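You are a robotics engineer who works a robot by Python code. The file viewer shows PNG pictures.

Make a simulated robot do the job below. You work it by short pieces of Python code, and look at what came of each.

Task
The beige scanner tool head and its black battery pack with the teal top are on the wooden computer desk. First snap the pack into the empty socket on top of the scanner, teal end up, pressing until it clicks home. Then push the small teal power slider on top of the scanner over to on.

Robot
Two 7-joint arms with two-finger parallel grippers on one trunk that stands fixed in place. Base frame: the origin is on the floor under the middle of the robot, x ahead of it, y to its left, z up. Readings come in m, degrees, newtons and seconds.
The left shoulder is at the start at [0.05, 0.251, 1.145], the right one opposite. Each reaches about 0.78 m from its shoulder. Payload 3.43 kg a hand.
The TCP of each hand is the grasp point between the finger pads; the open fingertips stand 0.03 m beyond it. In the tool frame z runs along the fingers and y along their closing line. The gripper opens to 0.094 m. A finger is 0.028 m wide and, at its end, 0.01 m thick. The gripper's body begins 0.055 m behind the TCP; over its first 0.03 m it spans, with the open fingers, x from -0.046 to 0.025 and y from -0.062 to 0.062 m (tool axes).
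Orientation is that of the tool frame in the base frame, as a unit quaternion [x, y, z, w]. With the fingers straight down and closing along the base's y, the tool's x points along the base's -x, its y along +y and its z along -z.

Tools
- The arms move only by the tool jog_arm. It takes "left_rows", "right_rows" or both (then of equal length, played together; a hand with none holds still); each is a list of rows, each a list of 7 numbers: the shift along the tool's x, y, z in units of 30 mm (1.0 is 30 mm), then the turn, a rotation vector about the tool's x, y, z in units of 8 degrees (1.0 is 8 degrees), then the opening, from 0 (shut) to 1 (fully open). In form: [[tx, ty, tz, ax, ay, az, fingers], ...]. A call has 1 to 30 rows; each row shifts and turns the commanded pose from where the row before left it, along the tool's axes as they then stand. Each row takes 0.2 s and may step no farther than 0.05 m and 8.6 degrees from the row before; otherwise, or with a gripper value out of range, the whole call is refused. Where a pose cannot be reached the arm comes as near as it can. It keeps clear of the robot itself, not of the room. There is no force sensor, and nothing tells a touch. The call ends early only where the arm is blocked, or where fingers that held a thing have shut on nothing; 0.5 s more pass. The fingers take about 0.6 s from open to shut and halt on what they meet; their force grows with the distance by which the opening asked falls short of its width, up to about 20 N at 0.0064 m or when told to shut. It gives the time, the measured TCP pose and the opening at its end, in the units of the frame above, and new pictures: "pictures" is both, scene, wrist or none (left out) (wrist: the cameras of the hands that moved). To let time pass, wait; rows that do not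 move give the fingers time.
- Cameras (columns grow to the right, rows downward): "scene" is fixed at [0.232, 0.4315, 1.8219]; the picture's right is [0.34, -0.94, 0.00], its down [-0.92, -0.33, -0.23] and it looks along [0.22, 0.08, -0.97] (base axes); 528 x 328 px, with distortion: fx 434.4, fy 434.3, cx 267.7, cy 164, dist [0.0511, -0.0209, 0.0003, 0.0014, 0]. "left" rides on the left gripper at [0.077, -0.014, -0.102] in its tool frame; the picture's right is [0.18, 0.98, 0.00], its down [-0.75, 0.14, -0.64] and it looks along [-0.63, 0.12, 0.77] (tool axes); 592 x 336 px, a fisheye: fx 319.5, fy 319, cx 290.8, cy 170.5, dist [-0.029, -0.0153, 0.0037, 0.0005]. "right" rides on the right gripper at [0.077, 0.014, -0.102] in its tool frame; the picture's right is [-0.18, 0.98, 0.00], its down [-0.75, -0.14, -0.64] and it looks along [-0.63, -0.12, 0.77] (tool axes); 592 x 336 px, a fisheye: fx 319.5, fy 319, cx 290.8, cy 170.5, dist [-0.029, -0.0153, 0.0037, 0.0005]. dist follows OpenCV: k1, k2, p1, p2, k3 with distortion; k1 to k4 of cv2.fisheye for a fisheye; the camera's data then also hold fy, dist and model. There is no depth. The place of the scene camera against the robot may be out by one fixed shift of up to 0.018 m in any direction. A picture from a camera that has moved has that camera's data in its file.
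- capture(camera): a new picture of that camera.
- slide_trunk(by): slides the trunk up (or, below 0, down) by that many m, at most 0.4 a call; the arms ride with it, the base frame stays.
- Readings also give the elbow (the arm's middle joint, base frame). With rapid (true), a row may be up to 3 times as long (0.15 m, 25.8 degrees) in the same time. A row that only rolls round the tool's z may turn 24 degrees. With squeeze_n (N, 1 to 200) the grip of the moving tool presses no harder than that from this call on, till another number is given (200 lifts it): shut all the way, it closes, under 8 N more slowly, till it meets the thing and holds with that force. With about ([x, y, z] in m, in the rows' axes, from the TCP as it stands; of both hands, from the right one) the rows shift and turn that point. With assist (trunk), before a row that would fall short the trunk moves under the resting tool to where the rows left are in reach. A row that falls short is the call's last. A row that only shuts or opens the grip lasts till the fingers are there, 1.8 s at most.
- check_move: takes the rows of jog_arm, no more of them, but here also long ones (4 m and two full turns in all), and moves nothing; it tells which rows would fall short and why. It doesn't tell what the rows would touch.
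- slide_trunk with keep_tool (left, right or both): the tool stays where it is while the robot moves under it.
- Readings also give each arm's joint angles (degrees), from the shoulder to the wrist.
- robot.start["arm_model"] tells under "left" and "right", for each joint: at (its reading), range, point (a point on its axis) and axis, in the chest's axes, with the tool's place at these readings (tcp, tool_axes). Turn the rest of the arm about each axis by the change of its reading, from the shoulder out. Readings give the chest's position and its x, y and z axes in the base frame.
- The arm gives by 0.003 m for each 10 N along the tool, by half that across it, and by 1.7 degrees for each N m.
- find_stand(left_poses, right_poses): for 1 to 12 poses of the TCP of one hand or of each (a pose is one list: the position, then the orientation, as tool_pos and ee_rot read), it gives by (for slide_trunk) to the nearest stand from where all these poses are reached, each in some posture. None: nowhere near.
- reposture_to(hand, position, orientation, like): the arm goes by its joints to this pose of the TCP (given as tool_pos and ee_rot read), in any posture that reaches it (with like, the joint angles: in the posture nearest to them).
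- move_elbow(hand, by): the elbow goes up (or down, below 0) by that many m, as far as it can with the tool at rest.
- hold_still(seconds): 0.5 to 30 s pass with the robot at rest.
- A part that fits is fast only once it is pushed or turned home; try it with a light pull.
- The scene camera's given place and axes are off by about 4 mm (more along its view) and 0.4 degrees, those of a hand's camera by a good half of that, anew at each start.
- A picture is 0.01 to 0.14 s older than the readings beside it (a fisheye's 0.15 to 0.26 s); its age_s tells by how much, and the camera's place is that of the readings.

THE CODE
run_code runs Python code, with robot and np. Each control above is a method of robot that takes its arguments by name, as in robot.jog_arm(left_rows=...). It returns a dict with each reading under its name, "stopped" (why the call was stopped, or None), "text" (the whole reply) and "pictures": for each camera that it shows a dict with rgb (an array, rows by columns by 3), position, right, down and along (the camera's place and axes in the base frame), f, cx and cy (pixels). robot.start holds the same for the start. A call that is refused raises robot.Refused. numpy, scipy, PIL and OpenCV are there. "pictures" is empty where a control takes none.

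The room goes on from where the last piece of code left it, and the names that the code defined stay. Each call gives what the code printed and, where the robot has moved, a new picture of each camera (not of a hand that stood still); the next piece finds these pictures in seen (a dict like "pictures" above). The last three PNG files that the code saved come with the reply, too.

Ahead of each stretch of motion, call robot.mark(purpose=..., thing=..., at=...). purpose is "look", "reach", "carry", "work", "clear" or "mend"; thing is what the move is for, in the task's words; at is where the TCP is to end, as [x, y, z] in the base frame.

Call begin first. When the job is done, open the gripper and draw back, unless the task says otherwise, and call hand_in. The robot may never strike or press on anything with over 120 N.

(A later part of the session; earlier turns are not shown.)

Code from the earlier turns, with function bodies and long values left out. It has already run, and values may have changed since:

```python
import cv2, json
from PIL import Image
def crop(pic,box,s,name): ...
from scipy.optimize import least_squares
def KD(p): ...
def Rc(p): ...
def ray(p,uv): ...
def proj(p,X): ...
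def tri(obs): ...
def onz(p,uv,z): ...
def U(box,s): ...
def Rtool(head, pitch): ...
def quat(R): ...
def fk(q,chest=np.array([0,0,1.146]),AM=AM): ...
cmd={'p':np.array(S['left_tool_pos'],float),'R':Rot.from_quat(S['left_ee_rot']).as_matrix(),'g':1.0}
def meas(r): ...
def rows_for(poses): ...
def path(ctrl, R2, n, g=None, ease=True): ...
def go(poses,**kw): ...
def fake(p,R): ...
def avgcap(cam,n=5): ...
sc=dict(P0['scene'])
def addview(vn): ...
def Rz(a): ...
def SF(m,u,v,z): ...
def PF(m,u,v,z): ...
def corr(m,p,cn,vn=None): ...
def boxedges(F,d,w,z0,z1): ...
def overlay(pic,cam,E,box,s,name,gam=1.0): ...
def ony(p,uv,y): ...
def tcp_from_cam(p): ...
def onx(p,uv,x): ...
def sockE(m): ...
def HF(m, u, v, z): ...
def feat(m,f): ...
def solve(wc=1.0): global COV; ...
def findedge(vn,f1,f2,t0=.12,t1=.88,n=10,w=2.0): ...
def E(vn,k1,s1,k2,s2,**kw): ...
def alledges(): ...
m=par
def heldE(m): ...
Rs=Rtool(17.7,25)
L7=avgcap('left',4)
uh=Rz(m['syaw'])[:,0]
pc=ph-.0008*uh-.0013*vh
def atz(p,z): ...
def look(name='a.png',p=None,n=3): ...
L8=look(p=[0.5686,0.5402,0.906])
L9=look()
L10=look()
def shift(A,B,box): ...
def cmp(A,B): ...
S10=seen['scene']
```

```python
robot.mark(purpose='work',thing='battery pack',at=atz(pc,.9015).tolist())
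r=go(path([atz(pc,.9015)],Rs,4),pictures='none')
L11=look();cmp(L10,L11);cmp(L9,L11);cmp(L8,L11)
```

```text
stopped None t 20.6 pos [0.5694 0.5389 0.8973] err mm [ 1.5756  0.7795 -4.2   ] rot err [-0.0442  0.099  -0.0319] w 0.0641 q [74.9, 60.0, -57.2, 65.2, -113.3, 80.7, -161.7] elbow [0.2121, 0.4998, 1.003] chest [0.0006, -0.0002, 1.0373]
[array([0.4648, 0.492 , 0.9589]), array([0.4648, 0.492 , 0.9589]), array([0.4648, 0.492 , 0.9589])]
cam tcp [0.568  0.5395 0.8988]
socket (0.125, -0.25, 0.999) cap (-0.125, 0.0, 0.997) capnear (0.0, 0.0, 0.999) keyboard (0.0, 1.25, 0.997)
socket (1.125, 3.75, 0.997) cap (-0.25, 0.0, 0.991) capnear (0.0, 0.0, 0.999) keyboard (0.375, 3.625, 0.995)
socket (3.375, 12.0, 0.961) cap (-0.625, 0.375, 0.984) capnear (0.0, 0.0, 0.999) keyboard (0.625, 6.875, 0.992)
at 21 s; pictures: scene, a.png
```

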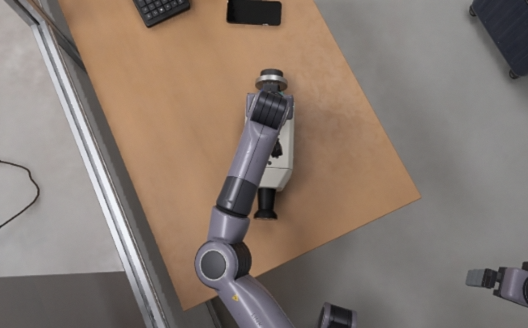

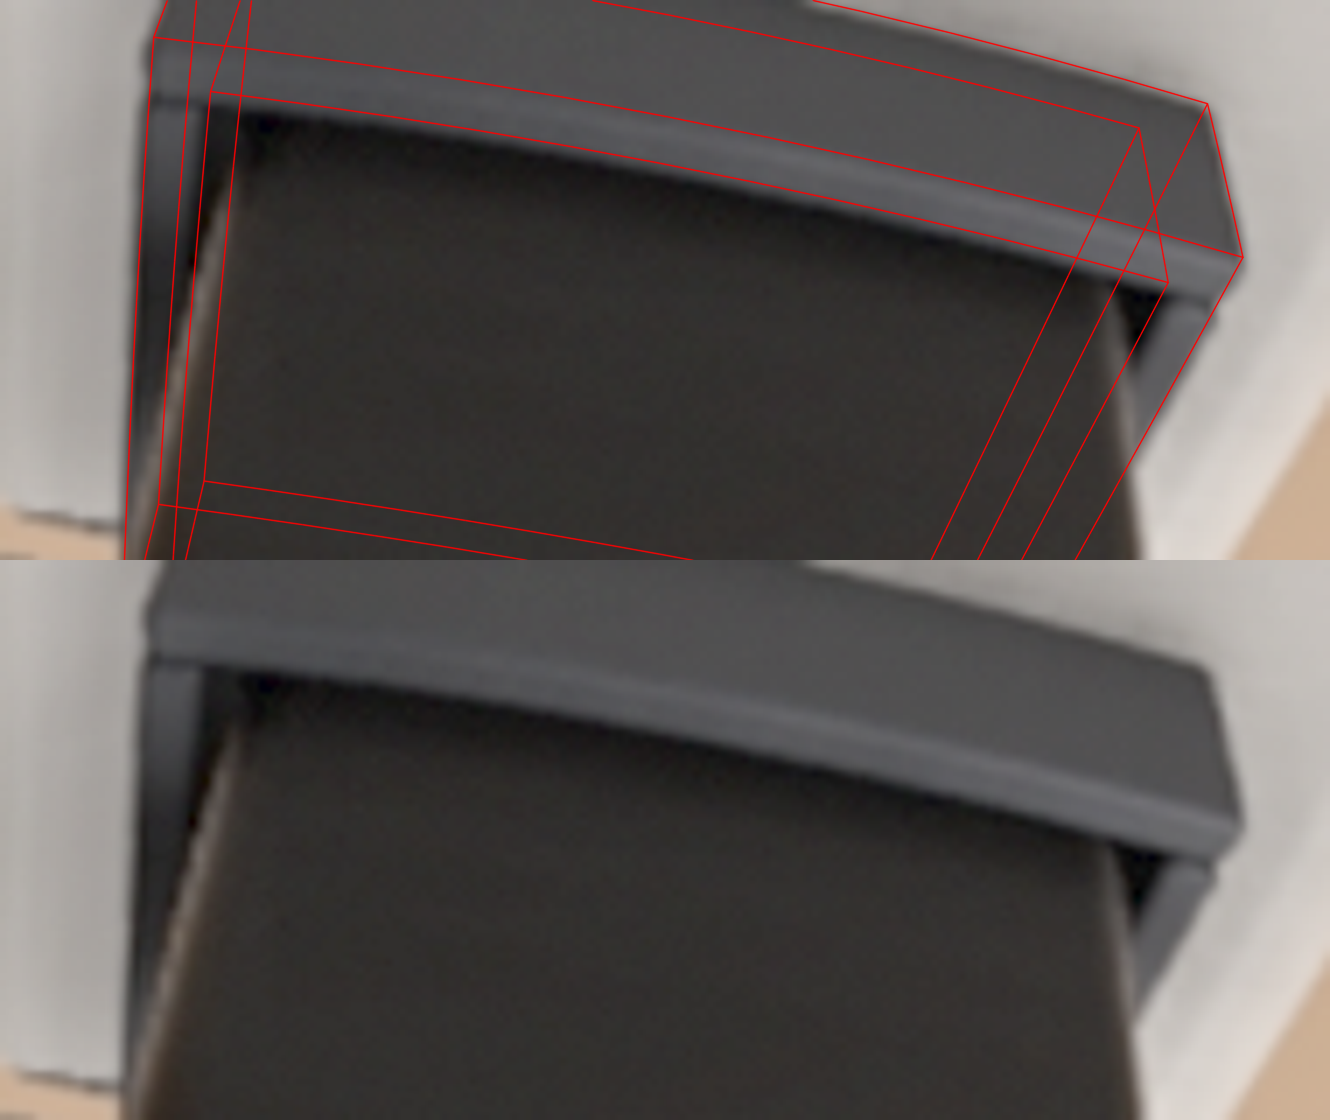

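```python
robot.mark(purpose='clear',thing='battery pack',at=atz(pc,.898).tolist())
r=go([(atz(pc,.898),Rs,0.),(atz(pc,.898),Rs,0.9)],pictures='none')
assert r['left_grip_width']>.078
ps=atz(SF(m,-.064,.011,0),.888)
robot.mark(purpose='reach',thing='power slider',at=atz(ps,.867).tolist())
pl=path([atz(SF(m,-.058,0,0),.90),ps],Rs,6);pl.append((ps,Rs,0.))
print(robot.check_move(left_rows=rows_for(pl+[(atz(ps,.865),Rs,0.),(atz(ps-.025*uh,.865),Rs,0.)]))['text'])
r=go(pl,pictures='none')
```

```text
stopped None t 21.7 pos [0.5675 0.5382 0.8972] err mm [-0.3244  0.0795 -0.8   ] rot err [-0.0025 -0.0077 -0.1463] w 0.085 q [74.9, 59.8, -57.3, 65.1, -113.4, 80.5, -161.7] elbow [0.2121, 0.4998, 1.003] chest [0.0003, -0.0006, 1.0376]
every row is in reach
stopped None t 24.3 pos [0.5065 0.5311 0.8862] err mm [ 1.2683 -0.1568 -1.8   ] rot err [ 0.0909  0.1201 -0.118 ] w 0.0001 q [67.1, 73.6, -56.4, 85.2, -108.5, 78.6, -153.4] elbow [0.1449, 0.5336, 1.0078] chest [0.0003, -0.0006, 1.0376]
at 24 s; pictures: scene, left
```

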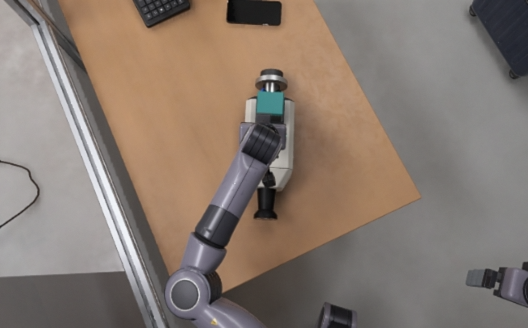

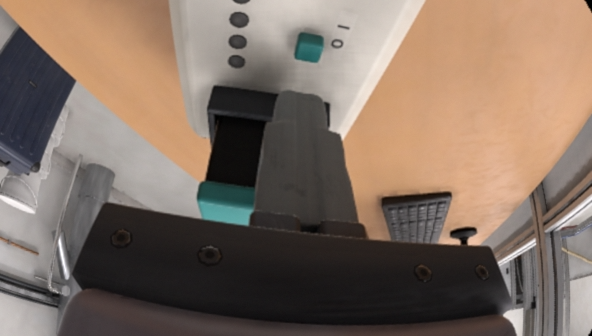

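```python
L12=avgcap('left',3);t12,_=tcp_from_cam(L12);print(t12,cmd['p'])
c12=corr(m,L12,'l')
tipE=boxedges(lambda x,y,z:t12+Rs@np.array([x,y,z]),.028,.02,.0,.0295)
overlay(L12,c12,sockE(m)+tipE,(200,0,370,130),7,'a.png',.7)
crop(L12,(280,15,365,75),12,'b.png')
```

```text
[array([0.4029, 0.4837, 0.9487]), array([0.4029, 0.4837, 0.9487]), array([0.4029, 0.4837, 0.9487])]
[0.5062 0.5311 0.8887] [0.5052 0.5313 0.888 ]
at 24 s; pictures: a.png, b.png
```

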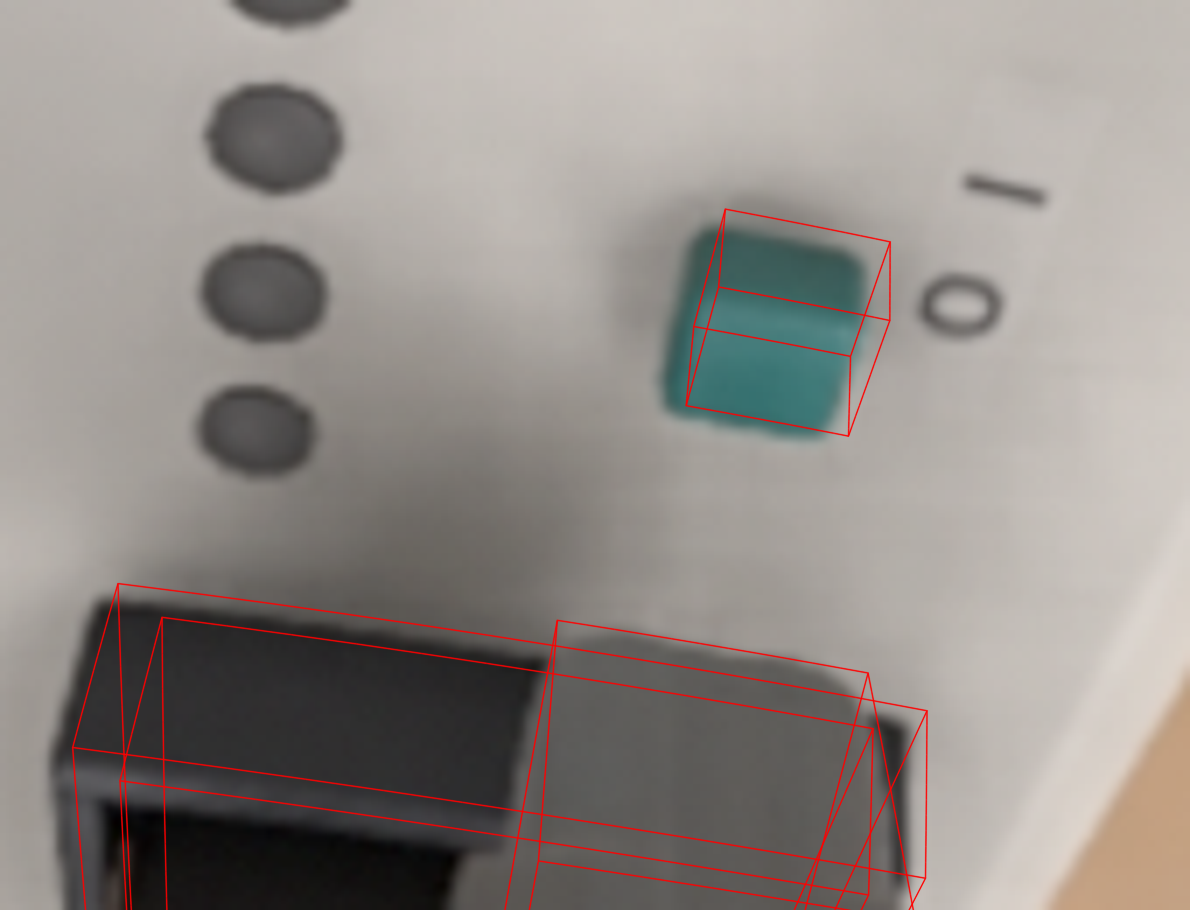

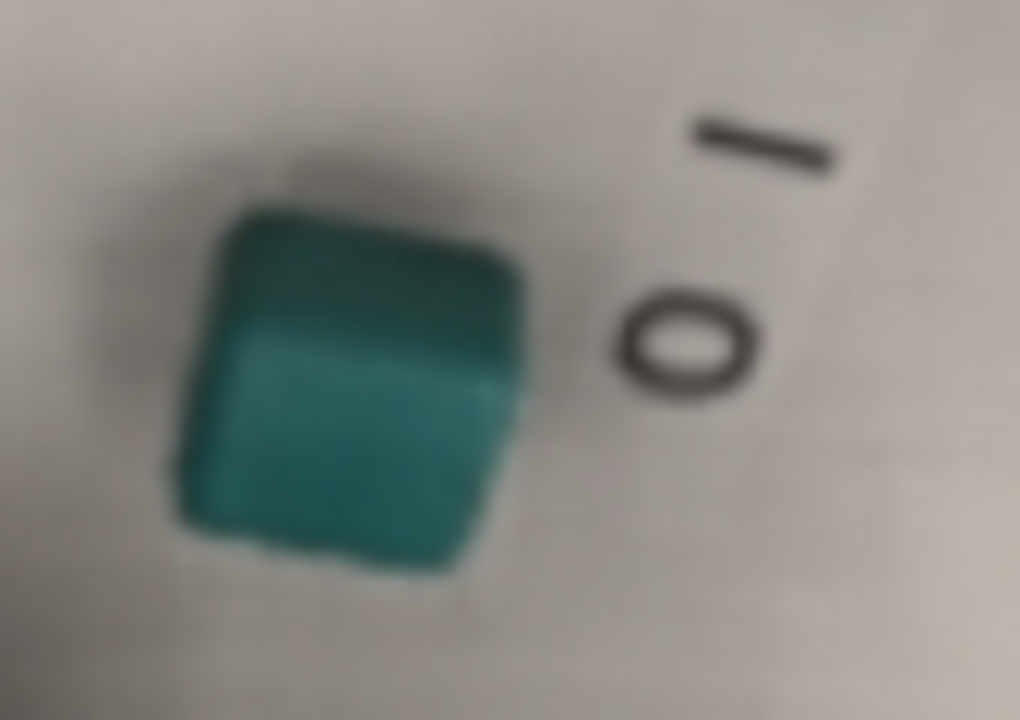

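```python
l12=U((280,15),12)
def toS(X):return Rz(m['syaw']).T@(np.array(X)-SF(m,0,0,0))
print('O',toS(onz(c12,l12(686,345),m['sz'])),'I',toS(onz(c12,l12(762,146),m['sz'])))
pa=atz(SF(m,-.0615,.0115,0),.8668);pb=atz(SF(m,-.0768,.0115,0),.8668)
robot.mark(purpose='reach',thing='power slider',at=pa.tolist())
r=go(path([atz(pa,.884),pa],Rs,4),pictures='wrist');L13=r['pictures']['left']
assert abs(r['left_tool_pos'][2]-pa[2])<.003
robot.mark(purpose='work',thing='power slider',at=pb.tolist())
r=go(path([pb],Rs,6),pictures='none')
L14=avgcap('left',3)
Image.fromarray(np.vstack([L13['rgb'][10:140,190:390],L14['rgb'][10:140,190:390]])).resize((1000,1300),Image.BICUBIC).save('a.png')
```

```text
O [-0.0744  0.0238  0.    ] I [-0.0852  0.0237  0.    ]
stopped None t 25.6 pos [0.5067 0.5336 0.8634] err mm [-0.7686  1.1199 -3.4   ] rot err [ 0.2014  0.1373 -0.0935] w 0.0001 q [64.5, 73.5, -57.3, 84.4, -108.9, 75.0, -153.3] elbow [0.146, 0.5322, 1.0011] chest [0.0003, -0.0006, 1.0376]
Traceback (most recent call last):
  File "code33", line 8, in <module>
    assert abs(r['left_tool_pos'][2]-pa[2])<.003
           ^^^^^^^^^^^^^^^^^^^^^^^^^^^^^^^^^^^^^
AssertionError
at 26 s; pictures: scene, left
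```

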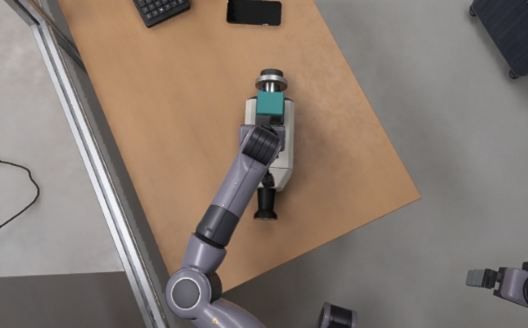

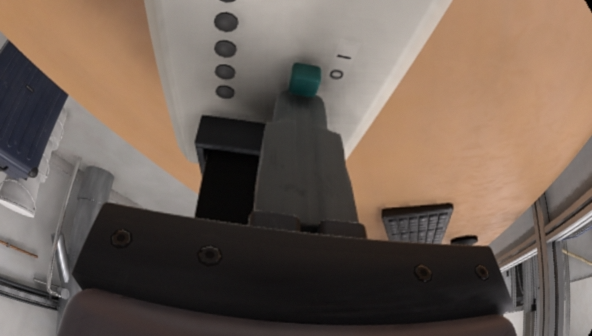

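```python
L13=avgcap('left',3);print(tcp_from_cam(L13)[0],cmd['p'])
def blob(L,uv,rad):
    g=cv2.cvtColor(L['rgb'],cv2.COLOR_RGB2GRAY).astype(float);uv=np.array(uv,float)
    yy,xx=np.mgrid[:336,:592]
    for _ in range(3):
        M=((xx-uv[0])/(rad*1.25))**2+((yy-uv[1])/rad)**2<1;th=(np.percentile(g[M],90)+np.percentile(g[M],5))/2;W=M&(g<th);uv=np.array([xx[W].mean(),yy[W].mean()])
    return uv
f12=[blob(L12,u,rr) for u,rr in[((236,61),9),((237,41),10),((239,19),11),((337,43),7),((343,27),7)]]
X=[onz(c12,u,m['sz']+(.0005 if i<3 else 0)) for i,u in enumerate(f12)]
def handpos(L,init):
    f=[blob(L,u,rr) for u,rr in zip(init,(9,10,11,7,7))]
    s=least_squares(lambda p:(proj(corr(m,fake(p,Rs),'l'),np.array(X))-f).ravel(),cmd['p'],x_scale=.01);print(s.x,toS(s.x),s.fun.round(1));return s.x
handpos(L13,[(225,92),(225,72),(225,48),(336,74),(343,56)])
crop(L13,(260,40,370,130),10,'a.png')
```

```text
[array([0.405 , 0.4881, 0.9258]), array([0.405 , 0.4881, 0.9258]), array([0.405 , 0.4881, 0.9258])]
[0.5083 0.5356 0.8657] [0.5075 0.5325 0.8668]
[0.508  0.533  0.8658] [-0.0609  0.0118  0.0346] [-0.2 -0.   0.1  0.1  0.   0.1 -0.1 -0.2  0.1  0.1]
at 26 s; pictures: a.png
```

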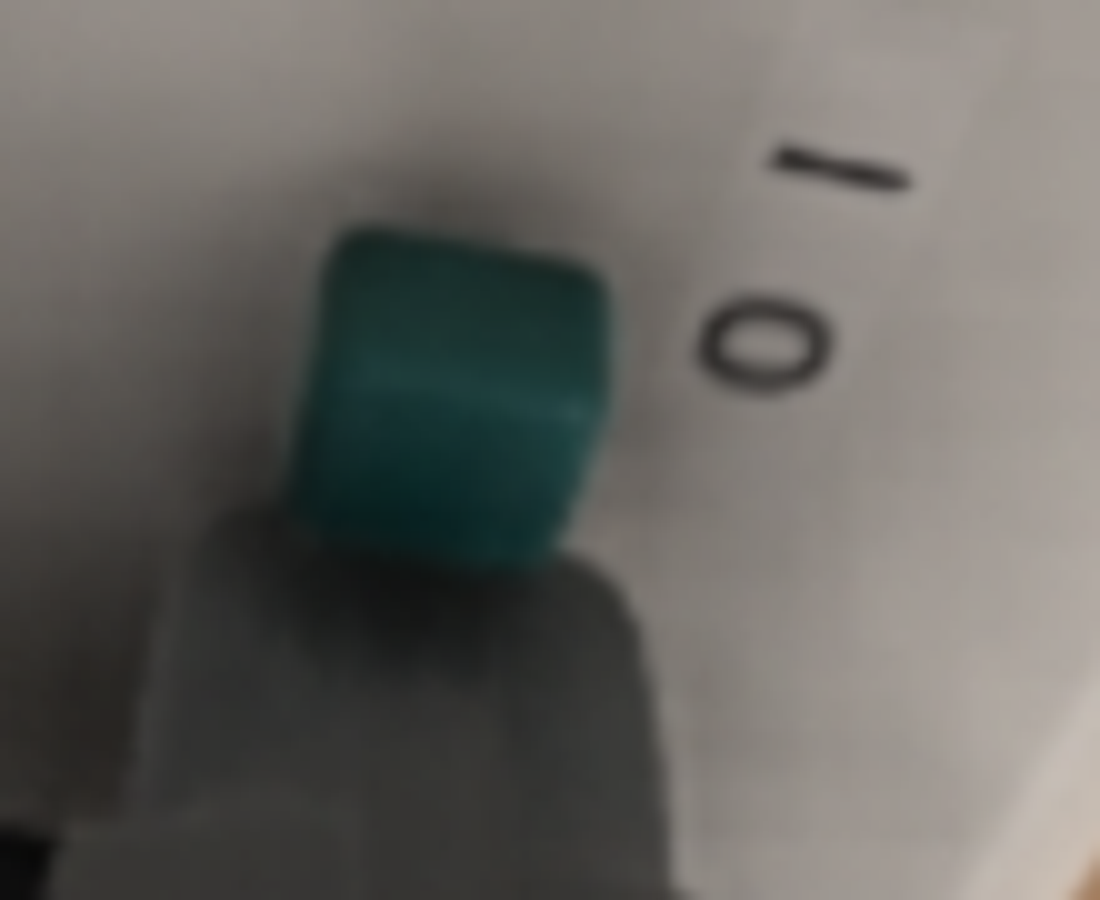

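```python
robot.mark(purpose='work',thing='power slider',at=pb.tolist())
r=go(path([pb],Rs,6),pictures='none')
L14=avgcap('left',3)
Image.fromarray(np.vstack([L13['rgb'][10:140,190:390],L14['rgb'][10:140,190:390]])).resize((1000,1300),Image.BICUBIC).save('a.png')
```

```text
stopped None t 27.2 pos [0.4928 0.5283 0.8652] err mm [-0.0657  0.3859 -1.6   ] rot err [0.1695 0.0191 0.1238] w 0.0001 q [63.2, 76.5, -57.3, 89.0, -108.1, 74.5, -151.0] elbow [0.1318, 0.5366, 1.0087] chest [0.0004, -0.0006, 1.0376]
[array([0.3901, 0.4816, 0.925 ]), array([0.3901, 0.4816, 0.925 ]), array([0.3901, 0.4816, 0.925 ])]
at 27 s; pictures: scene, left, a.png
```

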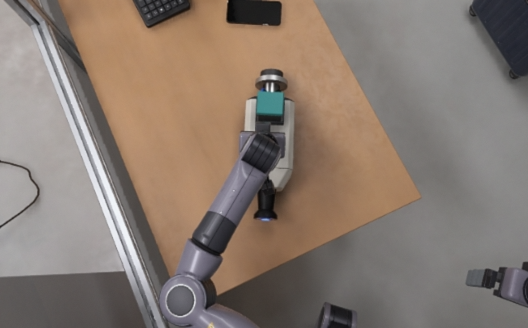

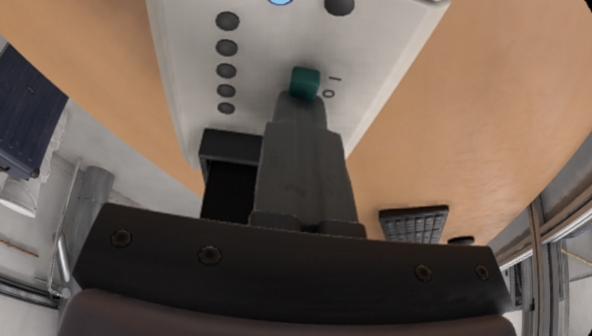

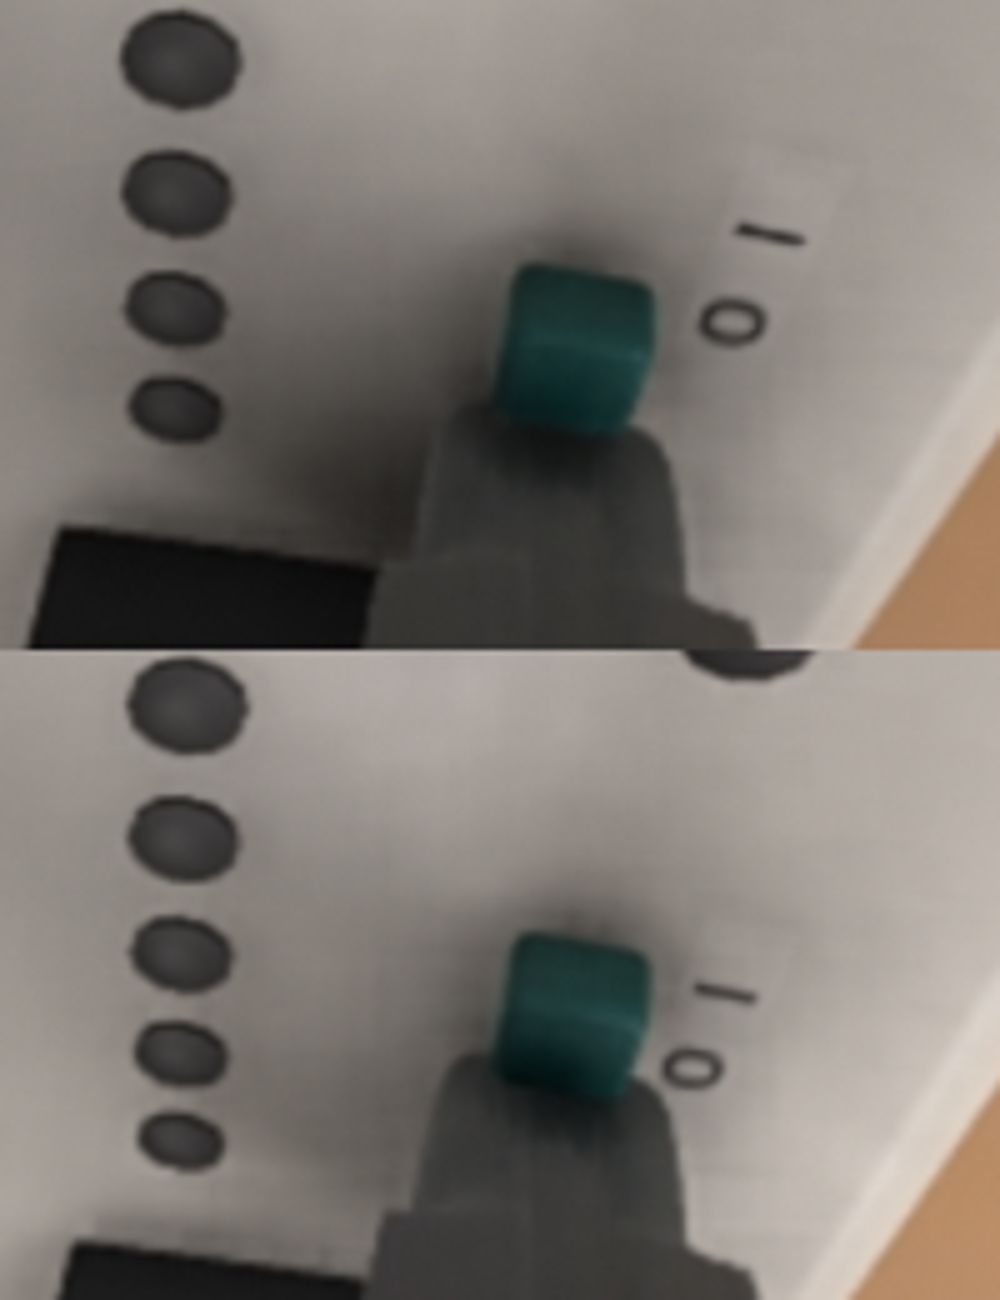

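```python
pe=np.array([0.385,0.53,0.985])
robot.mark(purpose='clear',thing='power slider',at=pe.tolist())
pl=path([atz(pb+.004*uh,.94),pe],Rtool(17.7,20),9)
pl=[(p,R,0. if i<2 else 1.) for i,(p,R,g) in enumerate(pl)]
print(robot.check_move(left_rows=rows_for(pl))['text'])
r=go(pl,pictures='none')
robot.hold_still(seconds=1.0)
SE=avgcap('scene',2);LE=avgcap('left',2)
A=np.hstack([sc['rgb'][60:230,230:310],SE['rgb'][60:230,230:310]]);Image.fromarray(A).resize((960,1020),Image.BICUBIC).save('a.png')
crop(LE,(160,10,340,220),5,'b.png')
```

```text
every row is in reach
stopped None t 29.4 pos [0.386  0.5297 0.985 ] err mm [ 1.  -0.3  0. ] rot err [ 0.0863 -0.1503 -0.1658] w 0.094 q [72.6, 91.3, -48.4, 102.6, -94.0, 95.8, -152.2] elbow [0.0612, 0.5478, 1.0477] chest [0.0004, -0.0006, 1.0376]
[array([0.232 , 0.4315, 1.8219]), array([0.232 , 0.4315, 1.8219])]
[array([0.2873, 0.4847, 1.0538]), array([0.2873, 0.4847, 1.0538])]
at 30 s; pictures: scene, left, a.png, b.png
```

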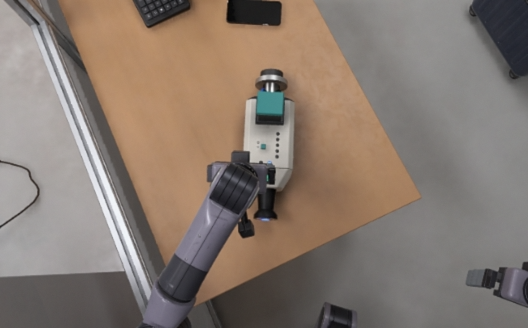

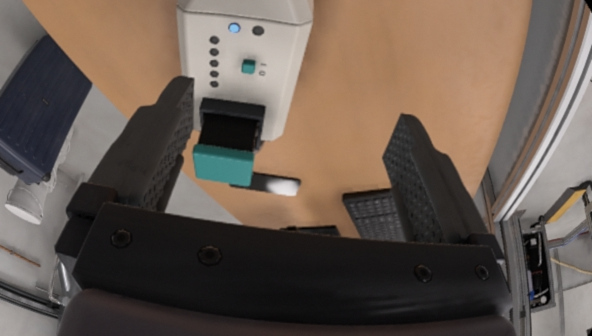

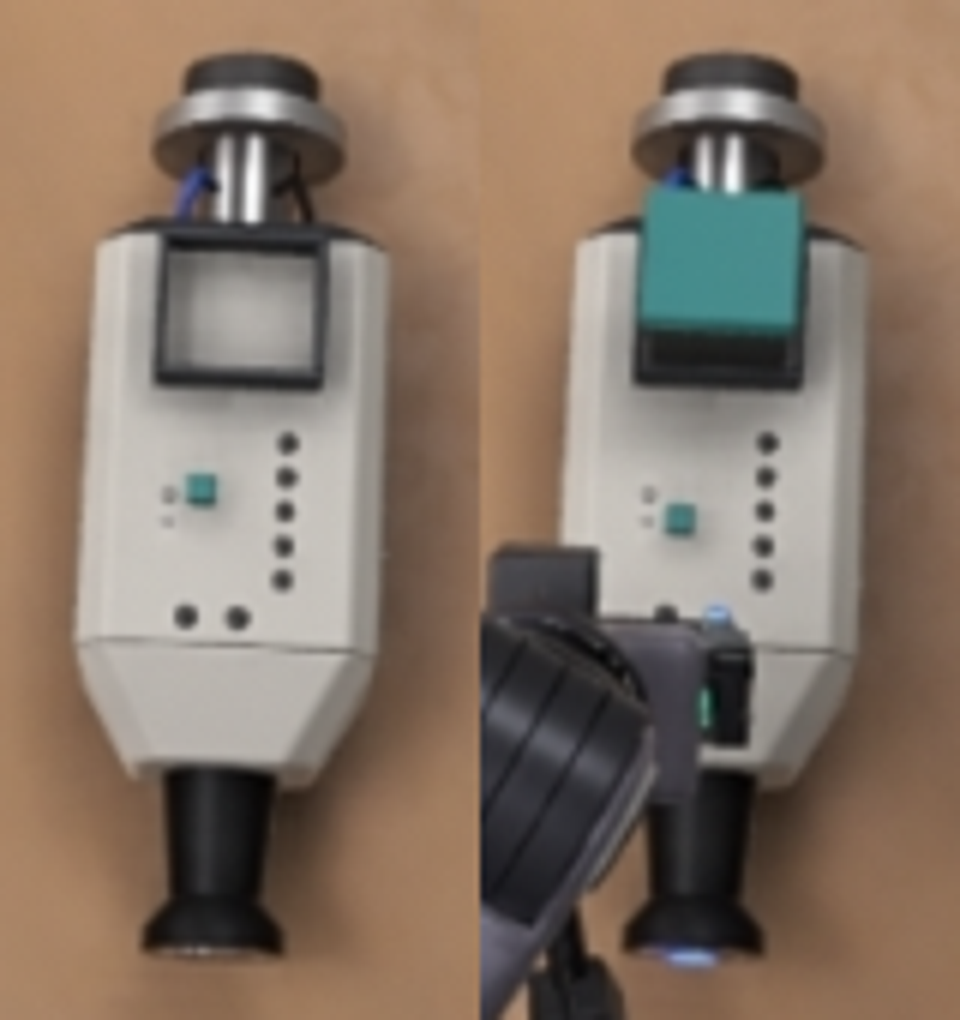

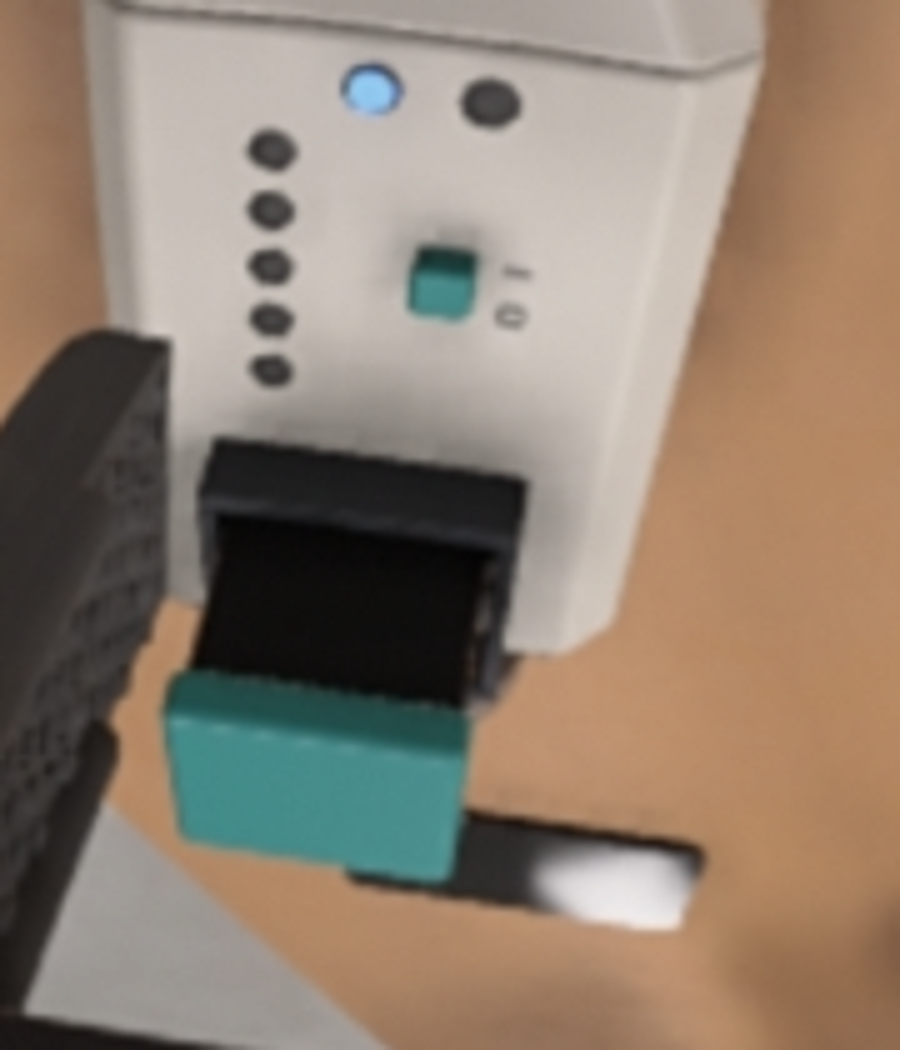

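Request:
hand_in()

```text
Handed in.
```

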